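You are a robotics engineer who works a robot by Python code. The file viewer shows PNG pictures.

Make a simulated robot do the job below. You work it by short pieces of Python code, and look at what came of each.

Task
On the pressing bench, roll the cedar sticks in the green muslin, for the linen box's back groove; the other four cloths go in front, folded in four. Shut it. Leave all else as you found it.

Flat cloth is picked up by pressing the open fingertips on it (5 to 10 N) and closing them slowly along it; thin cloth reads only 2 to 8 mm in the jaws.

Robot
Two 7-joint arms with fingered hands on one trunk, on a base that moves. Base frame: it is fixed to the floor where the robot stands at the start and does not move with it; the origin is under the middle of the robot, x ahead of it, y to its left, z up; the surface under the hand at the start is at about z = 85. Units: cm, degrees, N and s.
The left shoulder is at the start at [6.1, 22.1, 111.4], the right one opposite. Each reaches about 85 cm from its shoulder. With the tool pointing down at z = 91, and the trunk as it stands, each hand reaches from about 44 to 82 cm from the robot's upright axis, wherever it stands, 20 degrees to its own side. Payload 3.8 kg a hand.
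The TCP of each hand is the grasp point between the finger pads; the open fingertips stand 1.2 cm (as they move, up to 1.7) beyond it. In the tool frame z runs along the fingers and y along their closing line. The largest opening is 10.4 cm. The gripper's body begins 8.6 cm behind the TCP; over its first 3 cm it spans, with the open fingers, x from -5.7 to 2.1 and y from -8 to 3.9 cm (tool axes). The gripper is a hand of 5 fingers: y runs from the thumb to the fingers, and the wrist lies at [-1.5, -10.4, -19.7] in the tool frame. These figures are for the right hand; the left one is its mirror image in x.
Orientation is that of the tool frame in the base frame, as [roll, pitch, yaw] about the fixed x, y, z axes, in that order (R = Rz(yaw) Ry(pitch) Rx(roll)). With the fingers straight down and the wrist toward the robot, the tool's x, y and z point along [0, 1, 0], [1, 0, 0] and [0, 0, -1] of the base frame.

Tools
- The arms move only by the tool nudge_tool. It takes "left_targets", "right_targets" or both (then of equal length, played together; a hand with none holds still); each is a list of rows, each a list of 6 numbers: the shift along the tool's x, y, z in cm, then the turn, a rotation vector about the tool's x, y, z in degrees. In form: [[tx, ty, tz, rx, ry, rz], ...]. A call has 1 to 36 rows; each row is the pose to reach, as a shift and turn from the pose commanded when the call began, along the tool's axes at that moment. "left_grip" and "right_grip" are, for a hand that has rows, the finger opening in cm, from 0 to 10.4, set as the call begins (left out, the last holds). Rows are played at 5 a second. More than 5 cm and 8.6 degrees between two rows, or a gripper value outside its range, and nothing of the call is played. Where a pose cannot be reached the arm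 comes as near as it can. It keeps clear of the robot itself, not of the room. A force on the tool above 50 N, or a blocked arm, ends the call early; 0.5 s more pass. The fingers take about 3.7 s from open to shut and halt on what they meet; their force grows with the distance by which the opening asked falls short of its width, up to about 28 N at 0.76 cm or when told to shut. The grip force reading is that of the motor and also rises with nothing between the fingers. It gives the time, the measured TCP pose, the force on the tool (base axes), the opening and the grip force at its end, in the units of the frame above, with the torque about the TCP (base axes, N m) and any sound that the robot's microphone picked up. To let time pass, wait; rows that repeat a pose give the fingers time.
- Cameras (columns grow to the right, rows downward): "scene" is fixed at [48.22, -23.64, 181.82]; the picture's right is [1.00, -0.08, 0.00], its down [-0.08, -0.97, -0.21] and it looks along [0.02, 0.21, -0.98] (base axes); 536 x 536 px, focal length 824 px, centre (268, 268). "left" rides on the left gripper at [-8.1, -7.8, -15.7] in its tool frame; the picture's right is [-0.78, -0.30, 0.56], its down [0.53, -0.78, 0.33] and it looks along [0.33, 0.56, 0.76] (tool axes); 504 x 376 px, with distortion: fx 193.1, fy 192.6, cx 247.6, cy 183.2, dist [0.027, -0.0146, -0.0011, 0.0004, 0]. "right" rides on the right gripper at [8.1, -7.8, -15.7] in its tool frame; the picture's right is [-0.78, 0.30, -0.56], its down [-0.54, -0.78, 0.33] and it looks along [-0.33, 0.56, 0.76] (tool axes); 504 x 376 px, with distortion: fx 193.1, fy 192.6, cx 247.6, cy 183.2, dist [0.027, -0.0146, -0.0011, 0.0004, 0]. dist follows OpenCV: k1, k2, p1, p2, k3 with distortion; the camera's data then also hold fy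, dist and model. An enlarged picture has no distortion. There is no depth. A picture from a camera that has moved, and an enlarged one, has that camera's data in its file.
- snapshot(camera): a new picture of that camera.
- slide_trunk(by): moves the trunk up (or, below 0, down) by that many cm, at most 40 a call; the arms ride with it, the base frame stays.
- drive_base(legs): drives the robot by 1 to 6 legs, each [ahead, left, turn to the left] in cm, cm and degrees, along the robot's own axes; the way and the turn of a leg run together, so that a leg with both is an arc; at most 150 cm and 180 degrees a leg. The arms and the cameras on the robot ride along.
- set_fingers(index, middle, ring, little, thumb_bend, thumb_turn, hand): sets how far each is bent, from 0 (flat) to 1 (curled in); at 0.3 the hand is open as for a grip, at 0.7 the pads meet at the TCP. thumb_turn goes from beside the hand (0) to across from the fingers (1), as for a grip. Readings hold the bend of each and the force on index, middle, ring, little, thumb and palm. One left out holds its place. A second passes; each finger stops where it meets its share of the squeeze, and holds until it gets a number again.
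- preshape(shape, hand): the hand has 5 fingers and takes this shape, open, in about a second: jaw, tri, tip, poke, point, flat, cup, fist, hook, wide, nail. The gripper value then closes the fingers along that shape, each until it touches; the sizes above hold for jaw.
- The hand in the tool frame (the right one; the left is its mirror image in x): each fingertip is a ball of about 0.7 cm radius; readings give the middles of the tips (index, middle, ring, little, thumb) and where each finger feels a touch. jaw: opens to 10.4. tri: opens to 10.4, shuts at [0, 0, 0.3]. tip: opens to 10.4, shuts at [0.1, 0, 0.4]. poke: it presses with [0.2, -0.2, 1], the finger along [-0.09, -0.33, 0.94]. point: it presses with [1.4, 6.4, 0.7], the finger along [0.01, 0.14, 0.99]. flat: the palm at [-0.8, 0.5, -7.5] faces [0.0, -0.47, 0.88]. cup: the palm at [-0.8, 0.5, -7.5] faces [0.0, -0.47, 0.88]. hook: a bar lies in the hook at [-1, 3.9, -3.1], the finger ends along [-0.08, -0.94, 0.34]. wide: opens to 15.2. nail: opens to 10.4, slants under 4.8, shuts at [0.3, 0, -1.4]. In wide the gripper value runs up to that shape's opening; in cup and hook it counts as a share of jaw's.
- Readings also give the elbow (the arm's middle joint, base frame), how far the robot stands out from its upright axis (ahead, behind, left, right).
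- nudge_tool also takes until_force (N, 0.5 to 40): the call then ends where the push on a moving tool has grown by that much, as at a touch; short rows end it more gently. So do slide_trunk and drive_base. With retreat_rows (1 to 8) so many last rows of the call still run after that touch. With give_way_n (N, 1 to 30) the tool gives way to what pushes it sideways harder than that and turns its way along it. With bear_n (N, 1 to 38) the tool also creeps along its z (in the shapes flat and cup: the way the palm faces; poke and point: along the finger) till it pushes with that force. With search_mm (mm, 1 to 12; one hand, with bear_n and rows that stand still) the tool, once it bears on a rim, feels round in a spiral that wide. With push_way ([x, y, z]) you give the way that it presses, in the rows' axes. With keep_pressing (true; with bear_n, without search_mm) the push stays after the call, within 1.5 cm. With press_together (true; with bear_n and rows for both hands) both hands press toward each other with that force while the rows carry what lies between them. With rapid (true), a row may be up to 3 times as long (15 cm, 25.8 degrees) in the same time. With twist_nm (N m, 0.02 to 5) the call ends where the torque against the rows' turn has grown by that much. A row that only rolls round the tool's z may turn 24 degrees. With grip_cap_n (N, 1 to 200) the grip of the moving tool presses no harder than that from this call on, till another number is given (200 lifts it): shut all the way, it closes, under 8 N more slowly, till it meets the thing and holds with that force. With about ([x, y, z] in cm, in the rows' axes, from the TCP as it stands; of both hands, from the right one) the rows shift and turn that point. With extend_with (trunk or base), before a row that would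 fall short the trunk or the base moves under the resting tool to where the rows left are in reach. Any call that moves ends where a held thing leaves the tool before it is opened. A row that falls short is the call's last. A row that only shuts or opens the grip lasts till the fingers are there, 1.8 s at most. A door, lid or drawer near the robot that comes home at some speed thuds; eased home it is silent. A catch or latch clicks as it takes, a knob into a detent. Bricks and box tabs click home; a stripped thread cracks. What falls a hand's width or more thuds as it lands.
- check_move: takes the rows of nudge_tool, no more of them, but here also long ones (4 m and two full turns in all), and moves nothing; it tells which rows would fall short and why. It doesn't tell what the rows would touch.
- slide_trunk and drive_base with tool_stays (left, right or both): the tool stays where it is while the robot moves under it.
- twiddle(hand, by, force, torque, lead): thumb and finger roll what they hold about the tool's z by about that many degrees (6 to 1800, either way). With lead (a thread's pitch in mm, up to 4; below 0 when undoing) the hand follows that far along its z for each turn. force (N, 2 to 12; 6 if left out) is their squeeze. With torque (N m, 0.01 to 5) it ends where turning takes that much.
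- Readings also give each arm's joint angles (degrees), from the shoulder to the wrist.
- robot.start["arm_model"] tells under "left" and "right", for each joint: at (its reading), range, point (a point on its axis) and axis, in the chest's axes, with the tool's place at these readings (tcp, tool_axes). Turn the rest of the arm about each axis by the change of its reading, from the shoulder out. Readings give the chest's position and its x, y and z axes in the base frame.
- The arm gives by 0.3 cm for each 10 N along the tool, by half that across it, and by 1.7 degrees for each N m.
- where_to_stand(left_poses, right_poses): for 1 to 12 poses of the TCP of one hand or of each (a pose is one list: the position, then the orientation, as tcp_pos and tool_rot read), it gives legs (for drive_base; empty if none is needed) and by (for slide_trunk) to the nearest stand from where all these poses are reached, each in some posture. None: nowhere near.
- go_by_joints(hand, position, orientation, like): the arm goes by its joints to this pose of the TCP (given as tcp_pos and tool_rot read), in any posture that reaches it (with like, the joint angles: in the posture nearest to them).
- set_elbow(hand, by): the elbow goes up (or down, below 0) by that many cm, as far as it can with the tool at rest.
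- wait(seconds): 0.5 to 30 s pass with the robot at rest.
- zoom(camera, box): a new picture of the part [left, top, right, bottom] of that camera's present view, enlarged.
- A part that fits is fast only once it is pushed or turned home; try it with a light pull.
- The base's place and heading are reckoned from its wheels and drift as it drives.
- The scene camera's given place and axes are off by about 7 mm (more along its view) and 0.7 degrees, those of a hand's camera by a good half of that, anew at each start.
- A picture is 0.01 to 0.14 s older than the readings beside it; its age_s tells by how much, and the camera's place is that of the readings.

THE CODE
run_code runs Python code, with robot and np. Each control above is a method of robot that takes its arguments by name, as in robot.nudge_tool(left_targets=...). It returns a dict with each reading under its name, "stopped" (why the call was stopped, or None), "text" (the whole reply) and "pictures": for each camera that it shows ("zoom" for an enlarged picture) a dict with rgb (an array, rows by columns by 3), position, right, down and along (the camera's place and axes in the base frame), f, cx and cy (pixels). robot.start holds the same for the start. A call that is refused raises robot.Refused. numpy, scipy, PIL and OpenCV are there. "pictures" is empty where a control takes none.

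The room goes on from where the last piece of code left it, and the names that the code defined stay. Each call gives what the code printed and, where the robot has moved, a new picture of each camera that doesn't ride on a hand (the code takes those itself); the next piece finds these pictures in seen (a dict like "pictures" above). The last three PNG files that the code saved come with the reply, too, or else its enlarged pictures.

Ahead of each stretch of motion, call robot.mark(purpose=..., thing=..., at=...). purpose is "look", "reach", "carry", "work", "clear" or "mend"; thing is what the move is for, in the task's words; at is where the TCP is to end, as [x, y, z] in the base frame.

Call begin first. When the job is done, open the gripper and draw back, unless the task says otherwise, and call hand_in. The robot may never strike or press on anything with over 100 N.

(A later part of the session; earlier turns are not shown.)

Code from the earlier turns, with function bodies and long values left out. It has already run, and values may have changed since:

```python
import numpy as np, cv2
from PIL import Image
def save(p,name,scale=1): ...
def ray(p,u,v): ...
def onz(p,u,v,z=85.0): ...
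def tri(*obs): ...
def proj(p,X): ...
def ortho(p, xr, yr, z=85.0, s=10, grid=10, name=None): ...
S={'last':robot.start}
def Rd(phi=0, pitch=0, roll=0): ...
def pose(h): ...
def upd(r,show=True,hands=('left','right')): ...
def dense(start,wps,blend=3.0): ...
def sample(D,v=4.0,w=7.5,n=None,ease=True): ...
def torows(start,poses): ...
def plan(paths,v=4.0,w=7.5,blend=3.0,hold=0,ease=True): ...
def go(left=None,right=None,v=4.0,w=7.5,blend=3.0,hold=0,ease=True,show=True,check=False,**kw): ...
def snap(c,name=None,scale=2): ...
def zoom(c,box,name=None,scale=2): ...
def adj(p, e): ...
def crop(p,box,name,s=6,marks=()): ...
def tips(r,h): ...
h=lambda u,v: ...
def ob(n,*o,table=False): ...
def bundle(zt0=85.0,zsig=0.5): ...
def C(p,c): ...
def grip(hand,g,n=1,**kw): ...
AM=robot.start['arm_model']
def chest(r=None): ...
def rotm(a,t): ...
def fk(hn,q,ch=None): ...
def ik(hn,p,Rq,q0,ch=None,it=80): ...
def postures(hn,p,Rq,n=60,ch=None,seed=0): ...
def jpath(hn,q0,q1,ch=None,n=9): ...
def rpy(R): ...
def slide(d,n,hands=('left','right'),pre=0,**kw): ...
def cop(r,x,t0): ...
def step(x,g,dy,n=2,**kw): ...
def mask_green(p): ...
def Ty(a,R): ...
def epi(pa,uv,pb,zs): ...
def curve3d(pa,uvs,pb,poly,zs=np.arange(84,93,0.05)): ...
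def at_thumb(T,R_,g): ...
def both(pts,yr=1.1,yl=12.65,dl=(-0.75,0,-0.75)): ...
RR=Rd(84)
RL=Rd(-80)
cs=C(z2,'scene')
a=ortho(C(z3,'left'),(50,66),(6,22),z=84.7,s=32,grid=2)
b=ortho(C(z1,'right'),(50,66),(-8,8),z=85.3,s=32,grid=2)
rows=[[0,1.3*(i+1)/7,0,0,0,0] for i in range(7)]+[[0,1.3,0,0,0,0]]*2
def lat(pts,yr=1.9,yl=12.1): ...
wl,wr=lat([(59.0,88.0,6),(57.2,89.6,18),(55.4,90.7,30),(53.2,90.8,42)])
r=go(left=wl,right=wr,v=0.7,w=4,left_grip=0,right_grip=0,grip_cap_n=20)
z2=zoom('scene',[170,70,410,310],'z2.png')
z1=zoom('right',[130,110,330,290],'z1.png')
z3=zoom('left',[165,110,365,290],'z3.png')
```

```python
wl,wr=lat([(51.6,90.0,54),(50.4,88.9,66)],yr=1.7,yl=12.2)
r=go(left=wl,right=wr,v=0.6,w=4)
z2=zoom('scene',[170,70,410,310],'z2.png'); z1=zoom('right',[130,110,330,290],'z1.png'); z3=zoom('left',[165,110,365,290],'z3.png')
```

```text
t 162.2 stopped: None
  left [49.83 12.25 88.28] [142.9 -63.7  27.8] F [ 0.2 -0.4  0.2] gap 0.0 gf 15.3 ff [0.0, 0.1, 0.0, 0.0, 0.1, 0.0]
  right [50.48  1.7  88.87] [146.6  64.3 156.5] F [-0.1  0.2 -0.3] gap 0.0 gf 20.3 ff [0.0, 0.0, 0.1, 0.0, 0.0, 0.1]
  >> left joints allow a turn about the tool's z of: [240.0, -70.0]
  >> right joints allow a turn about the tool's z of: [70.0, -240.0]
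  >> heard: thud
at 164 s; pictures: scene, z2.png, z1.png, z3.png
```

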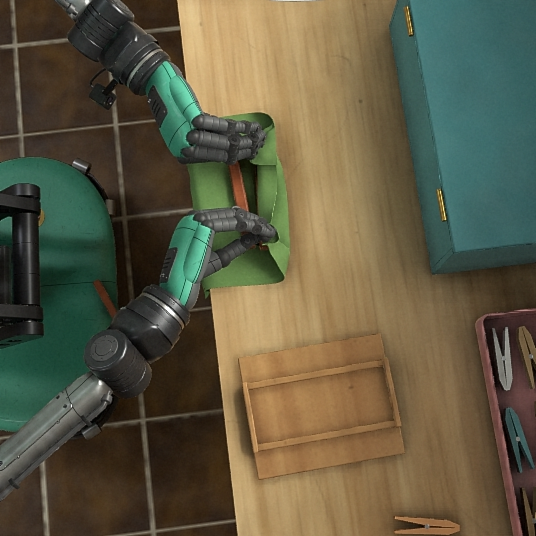

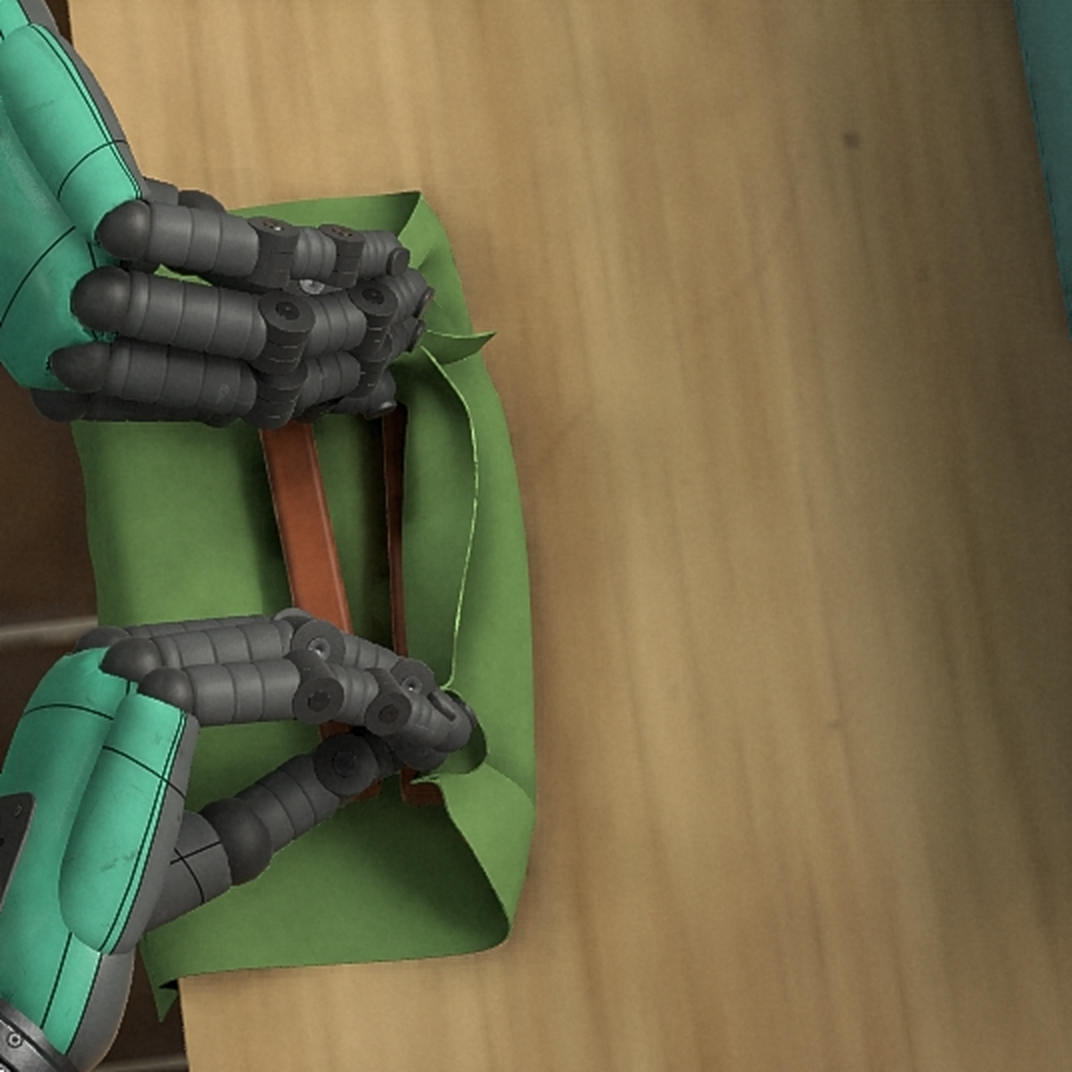

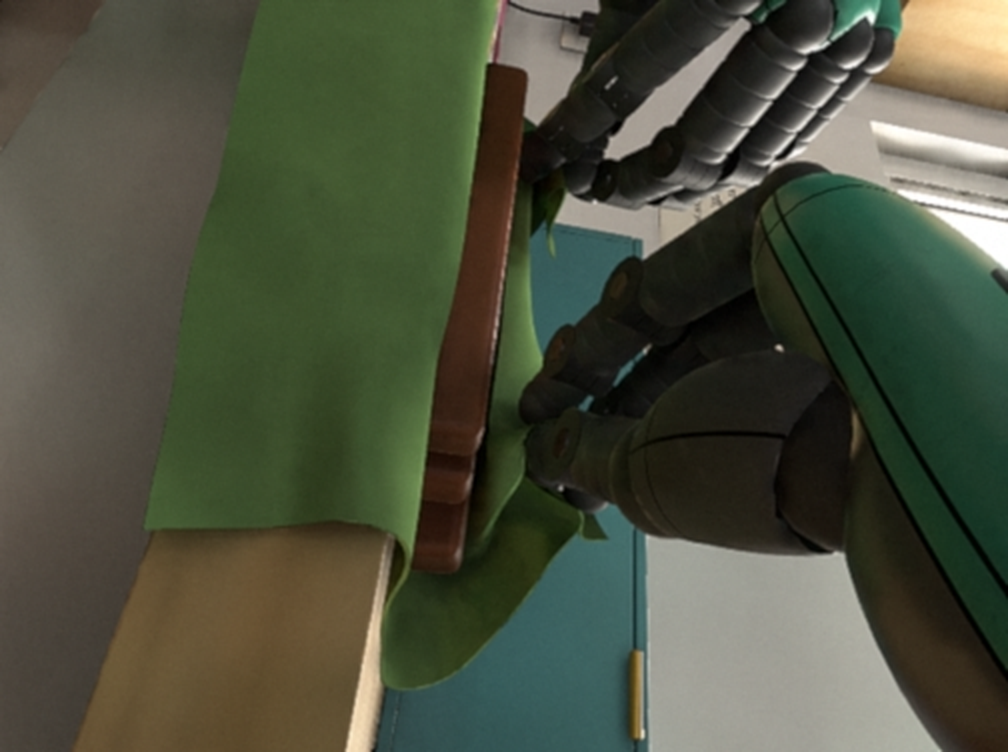

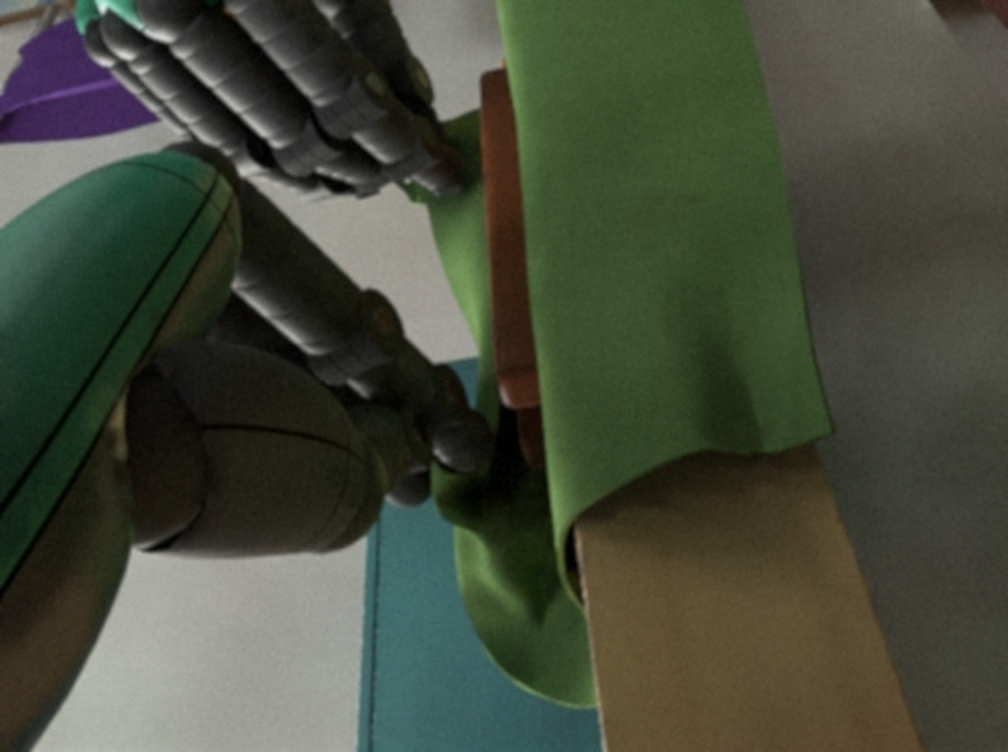

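```python
print(r['text'])
zf=zoom('scene',[50,240,170,360],'z2.png'); pr3=snap('right','r.png'); pl3=snap('left','l.png')
```

```text
t: 162.2
left_tcp_pos: [49.83, 12.25, 88.28]
left_tool_rot: [142.9, -63.7, 27.8]
left_contact_force: [0.2, -0.4, 0.2]
left_wrist_torque: [0.03, 0.02, 0.05]
left_finger_gap: 0.0
left_gripper_force: 15.3
left_shape: jaw
left_bend: [0.67, 0.72, 0.72, 0.72, 0.7, 1.0]
left_finger forces: [0.0, 0.1, 0.0, 0.0, 0.1, 0.0]
left_fingertips: [[-0.67, 0.49, 0.49], [1.23, -0.12, 0.38], [2.74, -0.1, 0.01], [4.32, 0.27, -1.22], [-0.04, -0.68, 0.41]]
left_joint angles: [19.9, 40.0, -49.2, 112.0, 11.2, -7.1, -39.1]
left_elbow: [11.48, 50.9, 96.49]
right_tcp_pos: [50.48, 1.7, 88.87]
right_tool_rot: [146.6, 64.3, 156.5]
right_contact_force: [-0.1, 0.2, -0.3]
right_wrist_torque: [0.02, -0.04, -0.02]
right_finger_gap: 0.0
right_gripper_force: 20.3
right_shape: jaw
right_bend: [0.66, 0.73, 0.72, 0.72, 0.7, 1.0]
right_finger forces: [0.0, 0.0, 0.1, 0.0, 0.0, 0.1]
right_fingertips: [[0.82, 1.12, 0.53], [-0.89, -0.32, 0.18], [-2.71, -0.06, 0.04], [-4.23, 0.15, -1.18], [0.11, -0.04, 0.26]]
right_joint angles: [8.6, 48.3, -31.2, 113.5, 103.5, -12.1, -128.3]
right_elbow: [7.5, -31.22, 98.68]
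left joints allow a turn about the tool's z of: [240.0, -70.0]
right joints allow a turn about the tool's z of: [70.0, -240.0]
trunk travel left (down, up): [-26.5, 19.1]
robot x, y, heading: [0.53, 11.68, -0.3]
stands out: [52.0, 32.0, 47.0, 51.0]
chest position: [-0.19, 11.68, 119.45]
chest axes: [[0.9954, 0.0008, -0.0963], [-0.0009, 1.0, 0.0], [0.0963, 0.0001, 0.9954]]
heard: thud
at 164 s; pictures: z2.png, r.png, l.png
```

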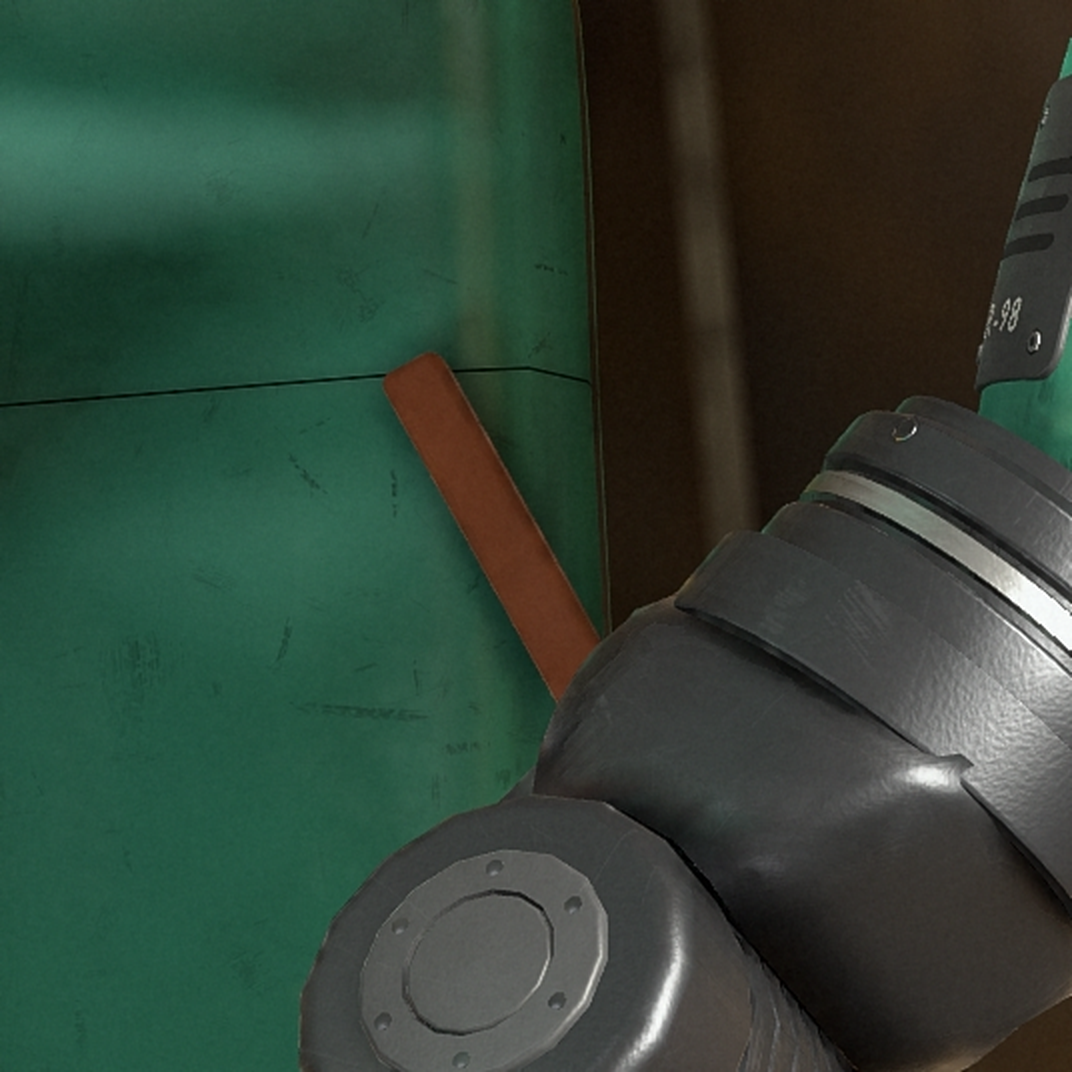

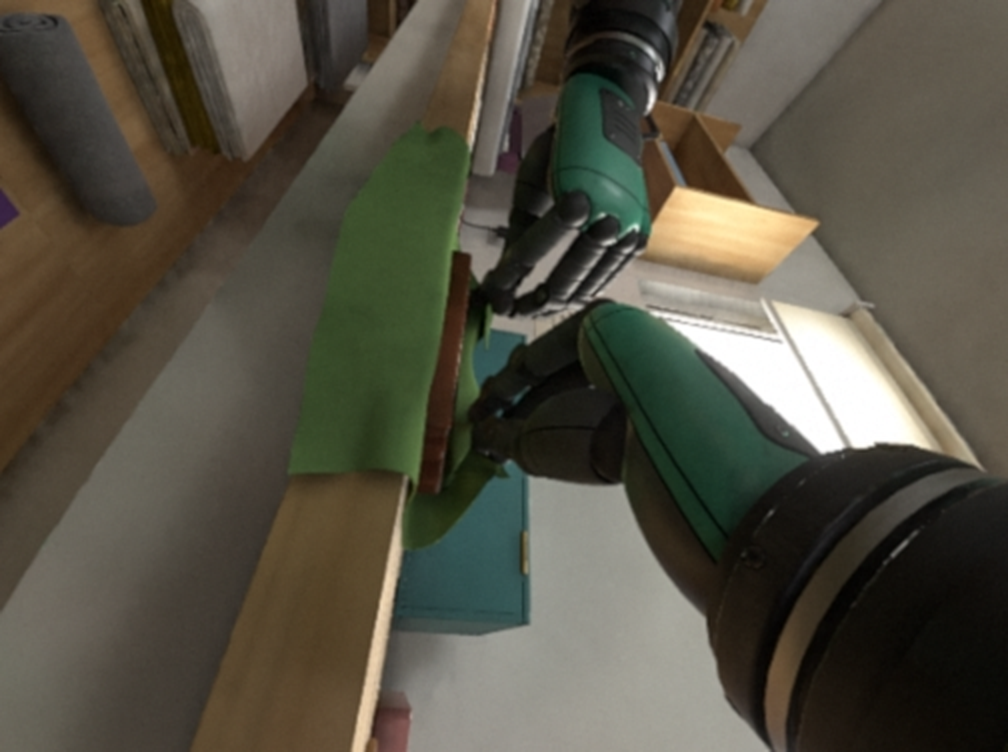

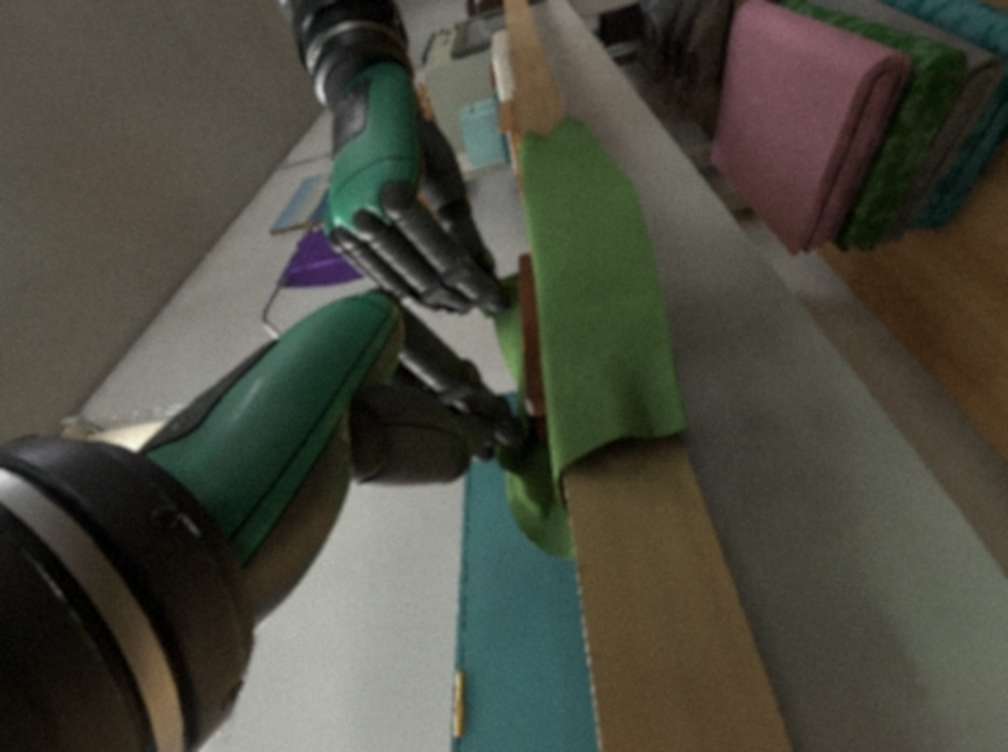

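```python
robot.mark(purpose='mend',thing='green muslin',at=[58.8,1.8,87.0])
wl,wr=lat([(51.6,90.4,52),(54.5,91.0,34),(57.5,89.4,15),(58.8,87.2,0)],yr=1.8,yl=12.2)
r=go(left=wl,right=wr,v=1.2,w=6)
r=go(left=[([58.1,13.3,86.7],Rd(-78))],right=[([58.8,0.7,87.3],Rd(80))],v=0.25,ease=False,left_grip=3.0,right_grip=3.0)
z2=zoom('scene',[170,70,410,310],'z2.png'); zf=zoom('scene',[60,250,160,350],'z1.png')
```

```text
t 166.9 stopped: None
  left [58.25 12.17 86.68] [179.9   0.   11.8] F [ 0.4 -0.7  0.3] gap 0.0 gf 19.5 ff [0.0, 0.1, 0.0, 0.0, 0.0, 0.1]
  right [58.86  1.82 87.17] [179.8  -0.1 169.9] F [0.1 0.2 0.2] gap 0.0 gf 20.6 ff [0.0, 0.0, 0.0, 0.0, 0.1, 0.0]
  >> left joints allow a turn about the tool's z of: [30.0, -160.0]
  >> right joints allow a turn about the tool's z of: [180.0, -30.0]
t 168.4 stopped: None
  left [58.09 13.24 86.6 ] [179.9  -0.1  11.7] F [ 0.3 -0.3  0.5] gap 3.67 gf 0.1 ff [0.0, 0.0, 0.1, 0.0, 0.0, 0.0]
  right [58.86  0.59 87.31] [180.    0.1 169.8] F [-0.2 -0.2 -0.1] gap 3.05 gf 0.1 ff [0.0, 0.0, 0.0, 0.1, 0.0, 0.0]
  >> left joints allow a turn about the tool's z of: [30.0, -160.0]
  >> right joints allow a turn about the tool's z of: [190.0, -30.0]
at 169 s; pictures: scene, z2.png, z1.png
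```

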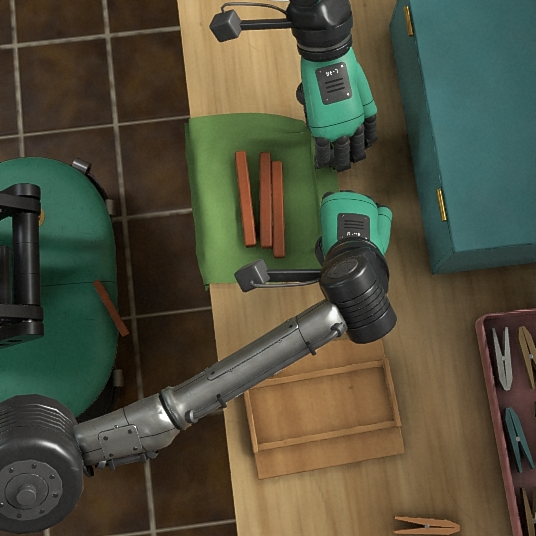

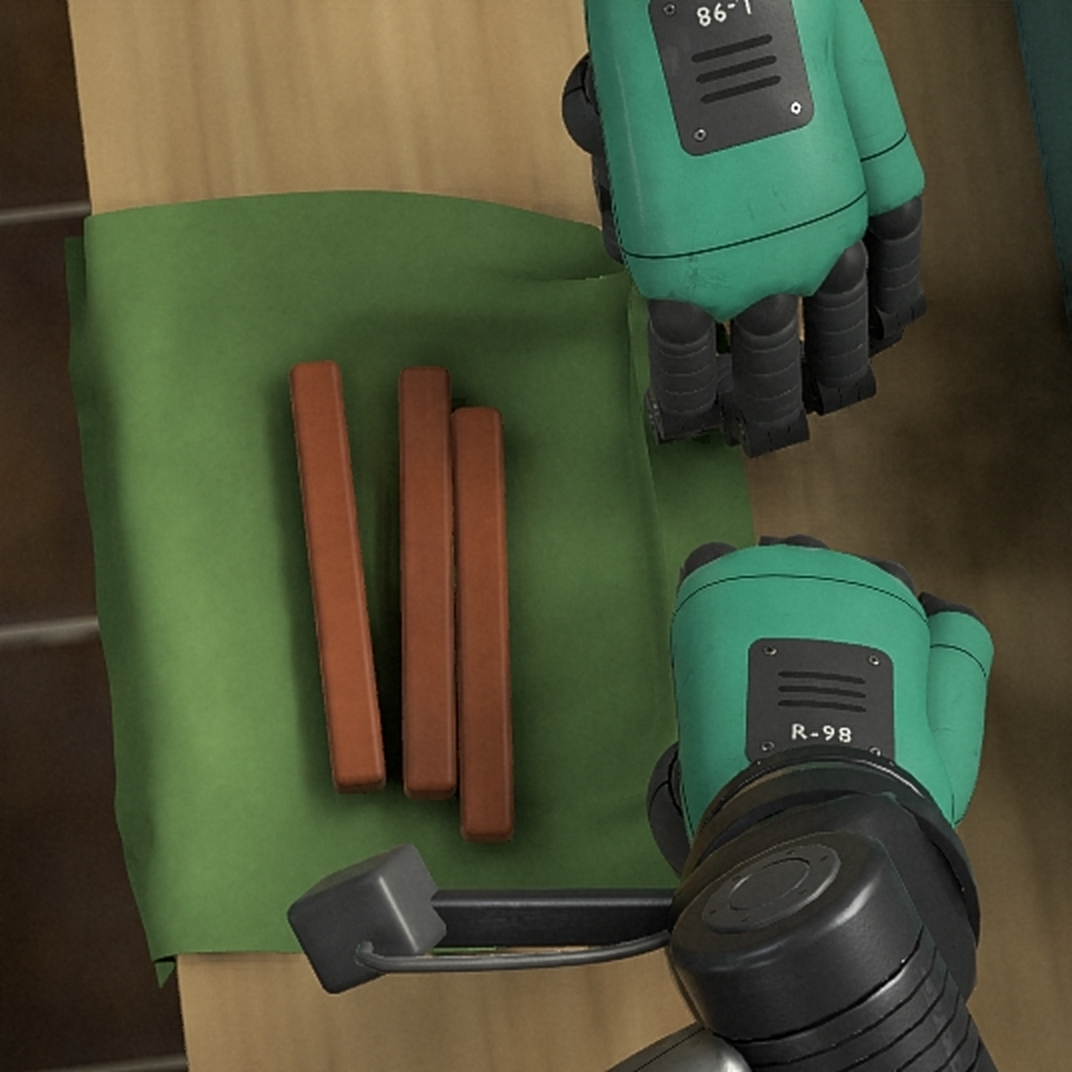

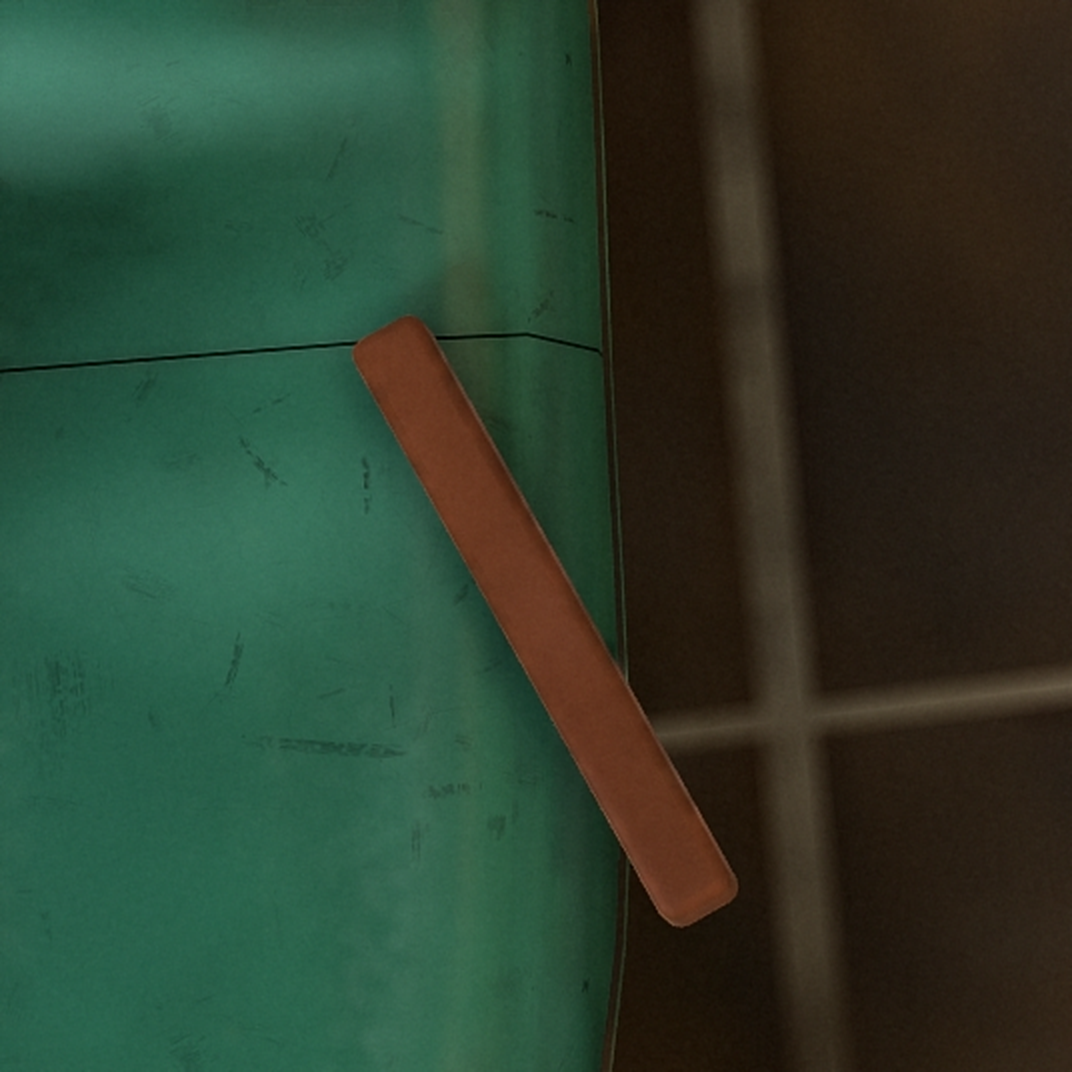

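```python
import inspect
ps=snap('scene','scene_now')
print(S['last']['text'])
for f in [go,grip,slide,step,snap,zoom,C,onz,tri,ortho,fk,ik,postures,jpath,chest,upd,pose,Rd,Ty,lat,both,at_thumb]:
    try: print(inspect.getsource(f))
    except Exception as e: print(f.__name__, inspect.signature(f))
```

```text
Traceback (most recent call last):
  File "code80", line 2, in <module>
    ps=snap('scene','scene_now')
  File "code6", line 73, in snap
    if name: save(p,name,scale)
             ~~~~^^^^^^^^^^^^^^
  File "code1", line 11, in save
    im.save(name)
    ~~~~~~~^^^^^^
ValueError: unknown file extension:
at 169 s; pictures: none, as the robot has not moved
```

```python
import inspect
ps=snap('scene','scene_now.png')
print(S['last']['text'])
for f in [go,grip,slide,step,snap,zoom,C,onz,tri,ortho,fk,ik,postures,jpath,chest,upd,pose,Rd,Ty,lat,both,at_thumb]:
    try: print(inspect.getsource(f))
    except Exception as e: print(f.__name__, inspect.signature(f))
```

```text
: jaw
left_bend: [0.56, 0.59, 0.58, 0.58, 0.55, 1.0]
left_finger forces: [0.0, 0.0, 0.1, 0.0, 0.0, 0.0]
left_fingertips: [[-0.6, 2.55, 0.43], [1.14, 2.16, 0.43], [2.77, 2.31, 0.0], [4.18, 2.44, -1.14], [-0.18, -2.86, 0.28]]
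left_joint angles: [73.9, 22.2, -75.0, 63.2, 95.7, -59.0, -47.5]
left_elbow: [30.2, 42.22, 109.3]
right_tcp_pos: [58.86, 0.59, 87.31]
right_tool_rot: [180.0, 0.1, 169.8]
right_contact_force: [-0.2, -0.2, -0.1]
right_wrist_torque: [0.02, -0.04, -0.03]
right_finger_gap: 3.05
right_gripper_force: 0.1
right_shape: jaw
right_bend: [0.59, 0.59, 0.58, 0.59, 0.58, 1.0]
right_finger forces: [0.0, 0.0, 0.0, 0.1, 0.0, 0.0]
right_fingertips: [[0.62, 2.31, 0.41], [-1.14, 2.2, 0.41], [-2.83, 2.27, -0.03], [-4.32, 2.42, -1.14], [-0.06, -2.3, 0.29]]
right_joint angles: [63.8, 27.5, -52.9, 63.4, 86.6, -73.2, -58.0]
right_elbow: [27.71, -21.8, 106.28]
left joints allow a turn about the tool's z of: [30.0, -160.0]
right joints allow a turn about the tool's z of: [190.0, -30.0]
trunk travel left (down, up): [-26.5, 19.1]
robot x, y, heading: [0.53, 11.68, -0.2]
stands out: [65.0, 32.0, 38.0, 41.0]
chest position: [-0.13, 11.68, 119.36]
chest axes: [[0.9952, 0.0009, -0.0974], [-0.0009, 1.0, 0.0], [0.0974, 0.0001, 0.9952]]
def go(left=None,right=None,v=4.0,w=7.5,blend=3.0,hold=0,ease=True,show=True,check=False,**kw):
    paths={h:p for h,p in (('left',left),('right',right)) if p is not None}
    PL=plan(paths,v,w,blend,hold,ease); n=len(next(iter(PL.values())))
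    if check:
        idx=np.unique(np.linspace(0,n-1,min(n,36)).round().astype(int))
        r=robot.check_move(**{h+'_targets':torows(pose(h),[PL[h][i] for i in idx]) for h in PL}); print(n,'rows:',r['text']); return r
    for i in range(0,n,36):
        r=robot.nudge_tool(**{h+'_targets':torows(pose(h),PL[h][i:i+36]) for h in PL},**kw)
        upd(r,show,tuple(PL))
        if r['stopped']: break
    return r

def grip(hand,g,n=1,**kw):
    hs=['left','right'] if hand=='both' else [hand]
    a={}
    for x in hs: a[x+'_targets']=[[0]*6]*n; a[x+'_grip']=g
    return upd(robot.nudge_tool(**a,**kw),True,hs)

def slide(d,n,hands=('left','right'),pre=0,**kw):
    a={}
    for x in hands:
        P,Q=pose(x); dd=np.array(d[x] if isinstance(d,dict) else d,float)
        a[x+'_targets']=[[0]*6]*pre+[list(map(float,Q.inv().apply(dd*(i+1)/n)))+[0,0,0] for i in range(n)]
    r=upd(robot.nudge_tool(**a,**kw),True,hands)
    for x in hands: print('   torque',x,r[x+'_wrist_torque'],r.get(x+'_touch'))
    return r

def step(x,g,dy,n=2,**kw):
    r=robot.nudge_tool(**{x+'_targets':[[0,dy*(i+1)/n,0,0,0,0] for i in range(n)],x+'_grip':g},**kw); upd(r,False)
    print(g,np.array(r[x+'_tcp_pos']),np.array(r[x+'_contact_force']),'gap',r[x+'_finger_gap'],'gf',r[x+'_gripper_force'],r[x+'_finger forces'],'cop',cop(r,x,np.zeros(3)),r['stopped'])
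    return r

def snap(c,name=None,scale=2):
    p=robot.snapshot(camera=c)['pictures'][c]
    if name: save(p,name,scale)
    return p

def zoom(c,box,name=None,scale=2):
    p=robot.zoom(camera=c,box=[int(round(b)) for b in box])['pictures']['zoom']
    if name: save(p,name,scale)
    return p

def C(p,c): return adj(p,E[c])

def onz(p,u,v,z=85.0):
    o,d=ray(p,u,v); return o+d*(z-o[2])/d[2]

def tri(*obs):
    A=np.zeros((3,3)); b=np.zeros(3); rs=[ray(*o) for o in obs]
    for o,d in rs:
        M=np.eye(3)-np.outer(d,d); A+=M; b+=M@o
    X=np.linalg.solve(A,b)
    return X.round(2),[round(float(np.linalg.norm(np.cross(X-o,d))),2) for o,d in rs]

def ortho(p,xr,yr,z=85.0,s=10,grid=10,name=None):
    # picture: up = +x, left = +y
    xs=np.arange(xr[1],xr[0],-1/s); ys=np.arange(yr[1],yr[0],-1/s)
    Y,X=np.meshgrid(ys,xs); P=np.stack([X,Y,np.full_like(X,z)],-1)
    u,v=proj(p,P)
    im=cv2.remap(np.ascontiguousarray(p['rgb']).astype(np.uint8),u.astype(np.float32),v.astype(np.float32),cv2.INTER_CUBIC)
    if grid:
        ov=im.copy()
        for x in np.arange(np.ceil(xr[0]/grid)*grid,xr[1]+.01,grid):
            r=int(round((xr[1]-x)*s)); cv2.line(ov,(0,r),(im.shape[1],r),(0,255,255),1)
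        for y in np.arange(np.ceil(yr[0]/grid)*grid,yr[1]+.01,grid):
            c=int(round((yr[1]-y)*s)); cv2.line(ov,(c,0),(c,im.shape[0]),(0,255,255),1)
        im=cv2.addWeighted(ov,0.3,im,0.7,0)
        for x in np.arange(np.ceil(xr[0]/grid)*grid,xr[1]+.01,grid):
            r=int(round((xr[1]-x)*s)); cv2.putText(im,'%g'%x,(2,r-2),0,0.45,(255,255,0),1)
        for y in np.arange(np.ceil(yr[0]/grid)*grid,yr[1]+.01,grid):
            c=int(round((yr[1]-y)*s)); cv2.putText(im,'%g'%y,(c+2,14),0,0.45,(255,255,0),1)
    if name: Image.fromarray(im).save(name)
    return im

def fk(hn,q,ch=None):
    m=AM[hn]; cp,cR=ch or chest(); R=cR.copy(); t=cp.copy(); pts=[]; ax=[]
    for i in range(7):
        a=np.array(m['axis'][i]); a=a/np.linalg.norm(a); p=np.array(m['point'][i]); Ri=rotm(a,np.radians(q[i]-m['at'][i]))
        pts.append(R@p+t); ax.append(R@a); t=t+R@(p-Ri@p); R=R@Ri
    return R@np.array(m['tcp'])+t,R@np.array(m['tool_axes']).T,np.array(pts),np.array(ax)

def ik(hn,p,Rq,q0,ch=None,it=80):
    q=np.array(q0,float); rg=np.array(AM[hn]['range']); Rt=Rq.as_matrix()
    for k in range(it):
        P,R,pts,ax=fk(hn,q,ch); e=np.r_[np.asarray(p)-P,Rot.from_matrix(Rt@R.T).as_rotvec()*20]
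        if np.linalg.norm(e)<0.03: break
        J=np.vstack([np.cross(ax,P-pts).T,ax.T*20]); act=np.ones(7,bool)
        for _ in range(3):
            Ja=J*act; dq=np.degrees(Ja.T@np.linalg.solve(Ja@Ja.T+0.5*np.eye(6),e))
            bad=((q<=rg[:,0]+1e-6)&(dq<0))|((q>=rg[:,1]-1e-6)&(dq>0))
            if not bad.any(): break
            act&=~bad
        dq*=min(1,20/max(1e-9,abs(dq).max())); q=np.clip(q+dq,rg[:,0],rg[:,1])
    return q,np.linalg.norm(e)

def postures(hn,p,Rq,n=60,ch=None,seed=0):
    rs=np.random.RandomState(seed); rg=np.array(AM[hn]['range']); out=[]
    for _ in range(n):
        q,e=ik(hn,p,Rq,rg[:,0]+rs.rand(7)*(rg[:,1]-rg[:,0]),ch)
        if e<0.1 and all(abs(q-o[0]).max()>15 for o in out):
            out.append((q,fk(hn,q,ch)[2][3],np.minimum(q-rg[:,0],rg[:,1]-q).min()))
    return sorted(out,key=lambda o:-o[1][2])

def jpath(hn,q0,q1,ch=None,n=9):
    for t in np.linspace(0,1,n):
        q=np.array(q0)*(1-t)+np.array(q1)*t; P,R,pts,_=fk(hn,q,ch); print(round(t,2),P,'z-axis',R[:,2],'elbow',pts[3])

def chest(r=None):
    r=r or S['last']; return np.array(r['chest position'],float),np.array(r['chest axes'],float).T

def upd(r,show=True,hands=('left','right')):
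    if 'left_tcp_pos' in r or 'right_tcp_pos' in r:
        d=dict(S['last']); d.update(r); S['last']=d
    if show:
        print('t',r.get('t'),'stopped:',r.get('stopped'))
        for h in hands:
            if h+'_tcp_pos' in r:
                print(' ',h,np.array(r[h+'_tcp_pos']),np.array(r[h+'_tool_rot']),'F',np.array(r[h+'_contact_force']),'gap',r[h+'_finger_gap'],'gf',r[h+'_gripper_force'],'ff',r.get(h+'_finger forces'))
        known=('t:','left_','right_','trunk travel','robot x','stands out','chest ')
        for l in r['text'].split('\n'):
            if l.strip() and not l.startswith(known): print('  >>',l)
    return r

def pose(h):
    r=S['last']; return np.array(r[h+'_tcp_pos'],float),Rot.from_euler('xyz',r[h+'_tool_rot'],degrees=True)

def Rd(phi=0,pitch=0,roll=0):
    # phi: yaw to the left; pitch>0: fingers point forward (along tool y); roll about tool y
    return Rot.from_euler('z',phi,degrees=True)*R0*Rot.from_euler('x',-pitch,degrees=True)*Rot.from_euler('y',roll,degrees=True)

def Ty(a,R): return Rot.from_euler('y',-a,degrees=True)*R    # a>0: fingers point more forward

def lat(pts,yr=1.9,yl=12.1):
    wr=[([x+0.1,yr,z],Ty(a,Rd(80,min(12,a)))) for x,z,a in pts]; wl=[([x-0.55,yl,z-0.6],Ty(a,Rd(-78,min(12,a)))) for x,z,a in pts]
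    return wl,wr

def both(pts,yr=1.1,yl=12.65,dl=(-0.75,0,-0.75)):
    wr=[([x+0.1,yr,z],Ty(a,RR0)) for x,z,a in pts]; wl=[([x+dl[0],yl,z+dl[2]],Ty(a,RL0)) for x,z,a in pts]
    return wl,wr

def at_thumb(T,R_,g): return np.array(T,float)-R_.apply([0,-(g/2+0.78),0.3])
at 169 s; pictures: scene_now.png
```

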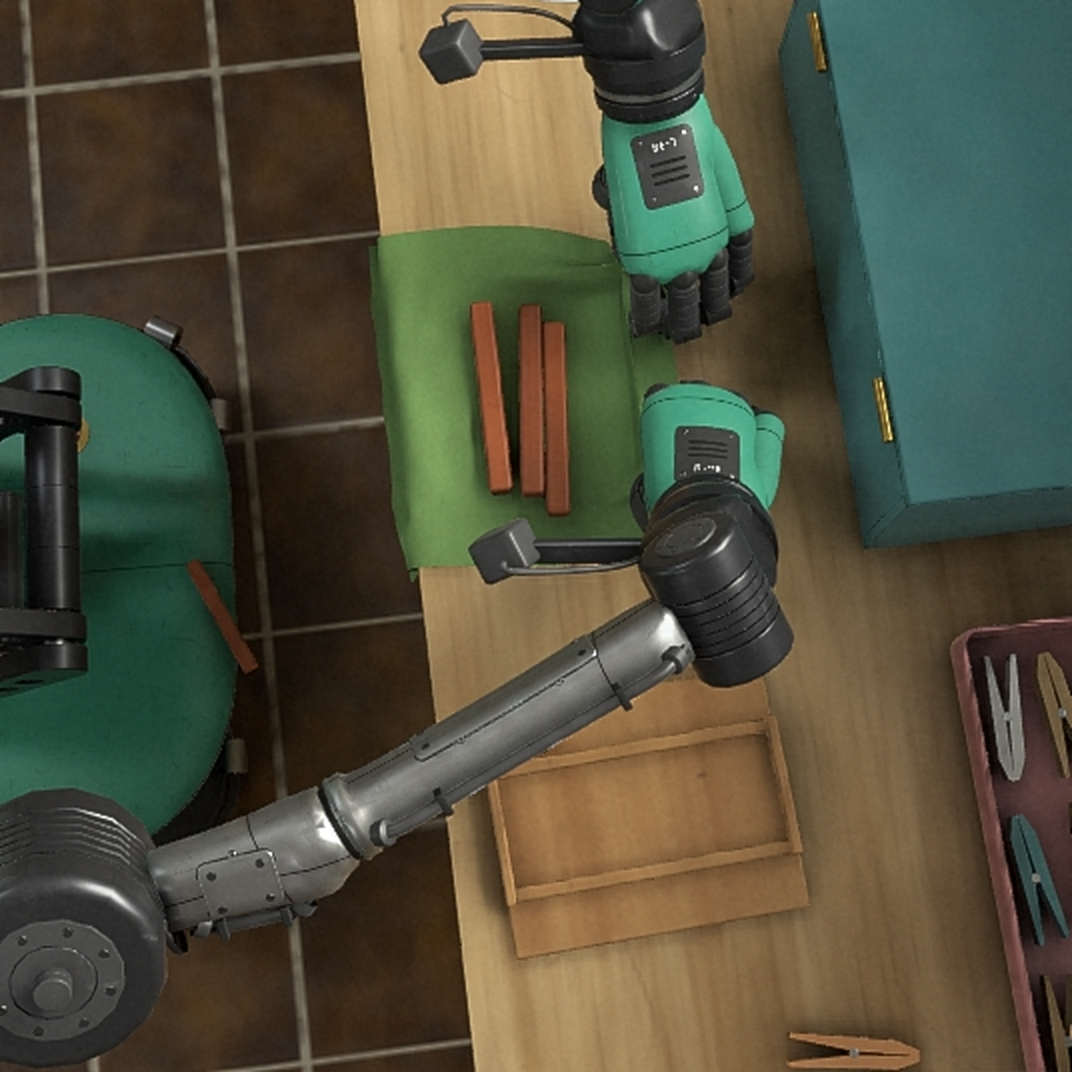

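```python
zf=zoom('scene',[0,140,200,420],'zf.png',2)
print(zf['rgb'].shape)
p=C(ps,'scene')
for z in (15,20,25,28,31,35):
    a=onz(p,96.5,281.5,z); b=onz(p,125,334,z); print(z,a,b,np.linalg.norm(a-b))
a=onz(p,241,151.5,86.5); b=onz(p,250.5,246,86.5); print(a,b,np.linalg.norm(a-b))
print(robot.start['text'])
print(AM['right']['range'],AM['left']['range'])
```

```text
(536, 536, 3)
15 [18.19 13.88 15.  ] [23.57  2.56 15.  ] 12.529512034890095
20 [19.09 12.76 20.  ] [24.3   1.78 20.  ] 12.152695186816816
25 [19.99 11.64 25.  ] [25.04  1.   25.  ] 11.77587833874354
28 [20.53 10.96 28.  ] [25.48  0.53 28.  ] 11.549788229899583
31 [21.07 10.29 31.  ] [25.93  0.06 31.  ] 11.32369812105561
35 [21.79  9.39 35.  ] [26.51 -0.56 35.  ] 11.022244642596991
[49.09 12.68 86.5 ] [49.35  0.75 86.5 ] 11.93265952411838
t: 0.0
left_tcp_pos: [48.28, 11.82, 108.08]
left_tool_rot: [-179.6, -0.1, 89.7]
left_contact_force: [0.0, 0.0, 0.0]
left_wrist_torque: [0.0, 0.0, 0.0]
left_finger_gap: 10.36
left_gripper_force: 0.1
left_shape: jaw
left_bend: [0.3, 0.3, 0.3, 0.3, 0.3, 0.97]
left_finger forces: [0.1, 0.1, 0.0, 0.0, 0.0, 0.0]
left_fingertips: [[-0.57, 5.8, 0.27], [1.17, 5.82, 0.37], [2.78, 6.01, 0.0], [4.37, 5.68, -1.84], [0.02, -5.87, 0.26]]
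left_joint angles: [108.8, 48.1, -69.6, 118.5, 73.3, -97.5, 65.7]
left_elbow: [27.29, 42.0, 115.69]
right_tcp_pos: [45.23, -35.56, 103.81]
right_tool_rot: [179.4, 0.1, 90.0]
right_contact_force: [0.0, 0.0, 0.0]
right_wrist_torque: [0.0, 0.0, 0.0]
right_finger_gap: 10.36
right_gripper_force: 0.1
right_shape: jaw
right_bend: [0.3, 0.3, 0.3, 0.3, 0.3, 0.97]
right_finger forces: [0.0, 0.0, 0.1, 0.1, 0.0, 0.0]
right_fingertips: [[0.54, 5.76, 0.36], [-1.16, 5.91, 0.44], [-2.78, 5.93, -0.02], [-4.33, 5.7, -1.93], [-0.04, -5.91, 0.24]]
right_joint angles: [38.7, 109.0, -14.0, 124.4, 93.3, -60.4, 32.6]
right_elbow: [4.41, -49.99, 120.51]
trunk travel left (down, up): [-19.5, 26.1]
robot x, y, heading: [0.04, 0.26, -0.2]
stands out: [56.0, 32.0, 49.0, 58.0]
chest position: [2.18, -0.01, 112.11]
chest axes: [[0.984, 0.0, -0.1783], [0.0, 1.0, 0.0], [0.1783, 0.0, 0.984]]
[[-66.0, 170.0], [-23.0, 147.0], [-147.0, 147.0], [2.0, 144.0], [-164.0, 164.0], [-115.0, 115.0], [-172.0, 172.0]] [[-66.0, 170.0], [-23.0, 147.0], [-147.0, 147.0], [2.0, 144.0], [-164.0, 164.0], [-115.0, 115.0], [-172.0, 172.0]]
at 169 s; pictures: zf.png
```

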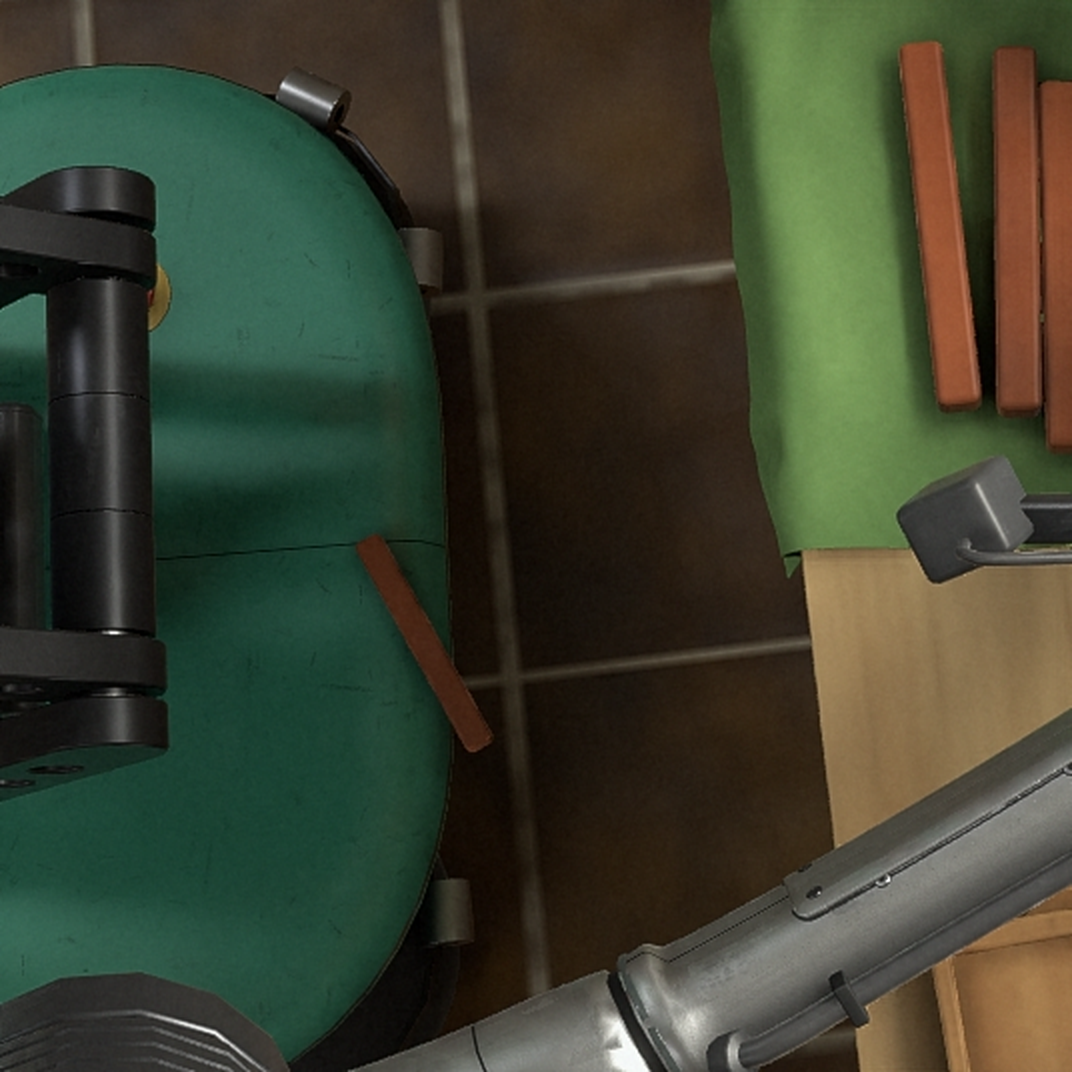

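```python
G=np.array([22.8,5.5,23.5])
def chk(hn,p,R):
    r=robot.check_move(**{hn+'_targets':torows(pose(hn),[(np.array(p,float),R)])}); return r['text']
for hn in ('right','left'):
    for yaw in (25,-155):
        for roll in (-30,0,30):
            print(hn,yaw,roll,Rd(yaw,0,roll).apply([0,0,1]).round(2),':',chk(hn,G,Rd(yaw,0,roll)))
```

```text
right 25 -30 [ 0.21 -0.45 -0.87] : right hand would fall short: row 1 (row 1: the arm would meet the robot's body; short by 23.1 cm and 19.0 degrees; no clear posture reaches the last pose from here; with extend_with the robot looks for a place from which the rows are in reach)
right fingertips at the last pose, as now bent (base frame): [[24.6, 6.6, 22.9], [25.2, 5.3, 23.8], [25.8, 4.2, 25.0], [26.2, 3.6, 26.8], [20.7, 4.3, 23.3]]
right 25 0 [ 0.  0. -1.] : right hand would fall short: row 1 (row 1: the arm is stretched; short by 20.5 cm and 16.0 degrees; no clear posture reaches the last pose from here; with extend_with the robot looks for a place from which the rows are in reach)
right fingertips at the last pose, as now bent (base frame): [[24.5, 6.9, 23.2], [25.2, 5.3, 23.2], [26.0, 3.8, 23.6], [26.7, 2.5, 24.8], [20.6, 4.4, 23.3]]
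right 25 30 [-0.21  0.45 -0.87] : right hand would fall short: row 1 (row 1: the arm is stretched; short by 26.5 cm and 23.0 degrees; no clear posture reaches the last pose from here; with extend_with the robot looks for a place from which the rows are in reach)
right fingertips at the last pose, as now bent (base frame): [[24.4, 7.0, 23.5], [25.0, 5.7, 22.7], [25.8, 4.2, 22.2], [26.7, 2.5, 22.5], [20.6, 4.6, 23.3]]
right -155 -30 [-0.21  0.45 -0.87] : right hand would fall short: row 1 (row 1: the arm is stretched; short by 41.9 cm and 73.0 degrees; no clear posture reaches the last pose from here; with extend_with the robot looks for a place from which the rows are in reach)
right fingertips at the last pose, as now bent (base frame): [[20.9, 4.2, 22.9], [20.3, 5.5, 23.8], [19.6, 6.6, 25.0], [19.2, 7.2, 26.8], [24.7, 6.5, 23.3]]
right -155 0 [-0. -0. -1.] : right hand would fall short: row 1 (row 1: the arm is stretched; short by 41.5 cm and 71.0 degrees; no clear posture reaches the last pose from here; with extend_with the robot looks for a place from which the rows are in reach)
right fingertips at the last pose, as now bent (base frame): [[21.0, 3.9, 23.2], [20.3, 5.5, 23.2], [19.5, 7.0, 23.6], [18.7, 8.3, 24.8], [24.8, 6.4, 23.3]]
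right -155 30 [ 0.21 -0.45 -0.87] : right hand would fall short: row 1 (row 1: the arm is stretched; short by 44.5 cm and 77.0 degrees; no clear posture reaches the last pose from here; with extend_with the robot looks for a place from which the rows are in reach)
right fingertips at the last pose, as now bent (base frame): [[21.0, 3.8, 23.5], [20.4, 5.2, 22.7], [19.6, 6.6, 22.2], [18.7, 8.3, 22.5], [24.9, 6.2, 23.3]]
left 25 -30 [ 0.21 -0.45 -0.87] : left hand would fall short: row 1 (row 1: the arm is stretched; short by 25.2 cm and 36.0 degrees; no clear posture reaches the last pose from here; with extend_with the robot looks for a place from which the rows are in reach)
left fingertips at the last pose, as now bent (base frame): [[24.9, 5.8, 23.6], [24.3, 7.2, 22.8], [23.6, 8.7, 22.3], [23.0, 10.4, 22.6], [20.5, 4.4, 23.4]]
left 25 0 [ 0.  0. -1.] : left hand would fall short: row 1 (row 1: the arm is stretched; short by 25.2 cm and 35.0 degrees; no clear posture reaches the last pose from here; with extend_with the robot looks for a place from which the rows are in reach)
left fingertips at the last pose, as now bent (base frame): [[24.8, 5.9, 23.3], [24.1, 7.5, 23.3], [23.5, 9.1, 23.7], [23.0, 10.4, 24.9], [20.4, 4.5, 23.4]]
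left 25 30 [-0.21  0.45 -0.87] : left hand would fall short: row 1 (row 1: the arm would meet the robot's body; short by 29.4 cm and 43.0 degrees; no clear posture reaches the last pose from here; with extend_with the robot looks for a place from which the rows are in reach)
left fingertips at the last pose, as now bent (base frame): [[24.7, 6.2, 23.0], [24.1, 7.5, 23.9], [23.6, 8.7, 25.1], [23.5, 9.3, 26.8], [20.4, 4.7, 23.4]]
left -155 -30 [-0.21  0.45 -0.87] : left hand would fall short: row 1 (row 1: the arm is stretched; short by 46.3 cm and 52.0 degrees; no clear posture reaches the last pose from here; with extend_with the robot looks for a place from which the rows are in reach)
left fingertips at the last pose, as now bent (base frame): [[20.3, 5.3, 23.6], [20.9, 3.9, 22.8], [21.5, 2.4, 22.3], [22.2, 0.7, 22.6], [24.7, 6.7, 23.4]]
left -155 0 [-0. -0. -1.] : left hand would fall short: row 1 (row 1: the arm is stretched; short by 38.8 cm and 41.0 degrees; no clear posture reaches the last pose from here; with extend_with the robot looks for a place from which the rows are in reach)
left fingertips at the last pose, as now bent (base frame): [[20.3, 5.2, 23.3], [21.1, 3.6, 23.3], [21.7, 2.0, 23.7], [22.2, 0.7, 24.8], [24.8, 6.6, 23.4]]
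left -155 30 [ 0.21 -0.45 -0.87] : left hand would fall short: row 1 (row 1: the arm is stretched; short by 33.1 cm and 37.0 degrees; no clear posture reaches the last pose from here; with extend_with the robot looks for a place from which the rows are in reach)
left fingertips at the last pose, as now bent (base frame): [[20.5, 4.9, 23.0], [21.1, 3.6, 23.9], [21.6, 2.4, 25.1], [21.7, 1.8, 26.8], [24.8, 6.4, 23.4]]
at 169 s; pictures: scene
```

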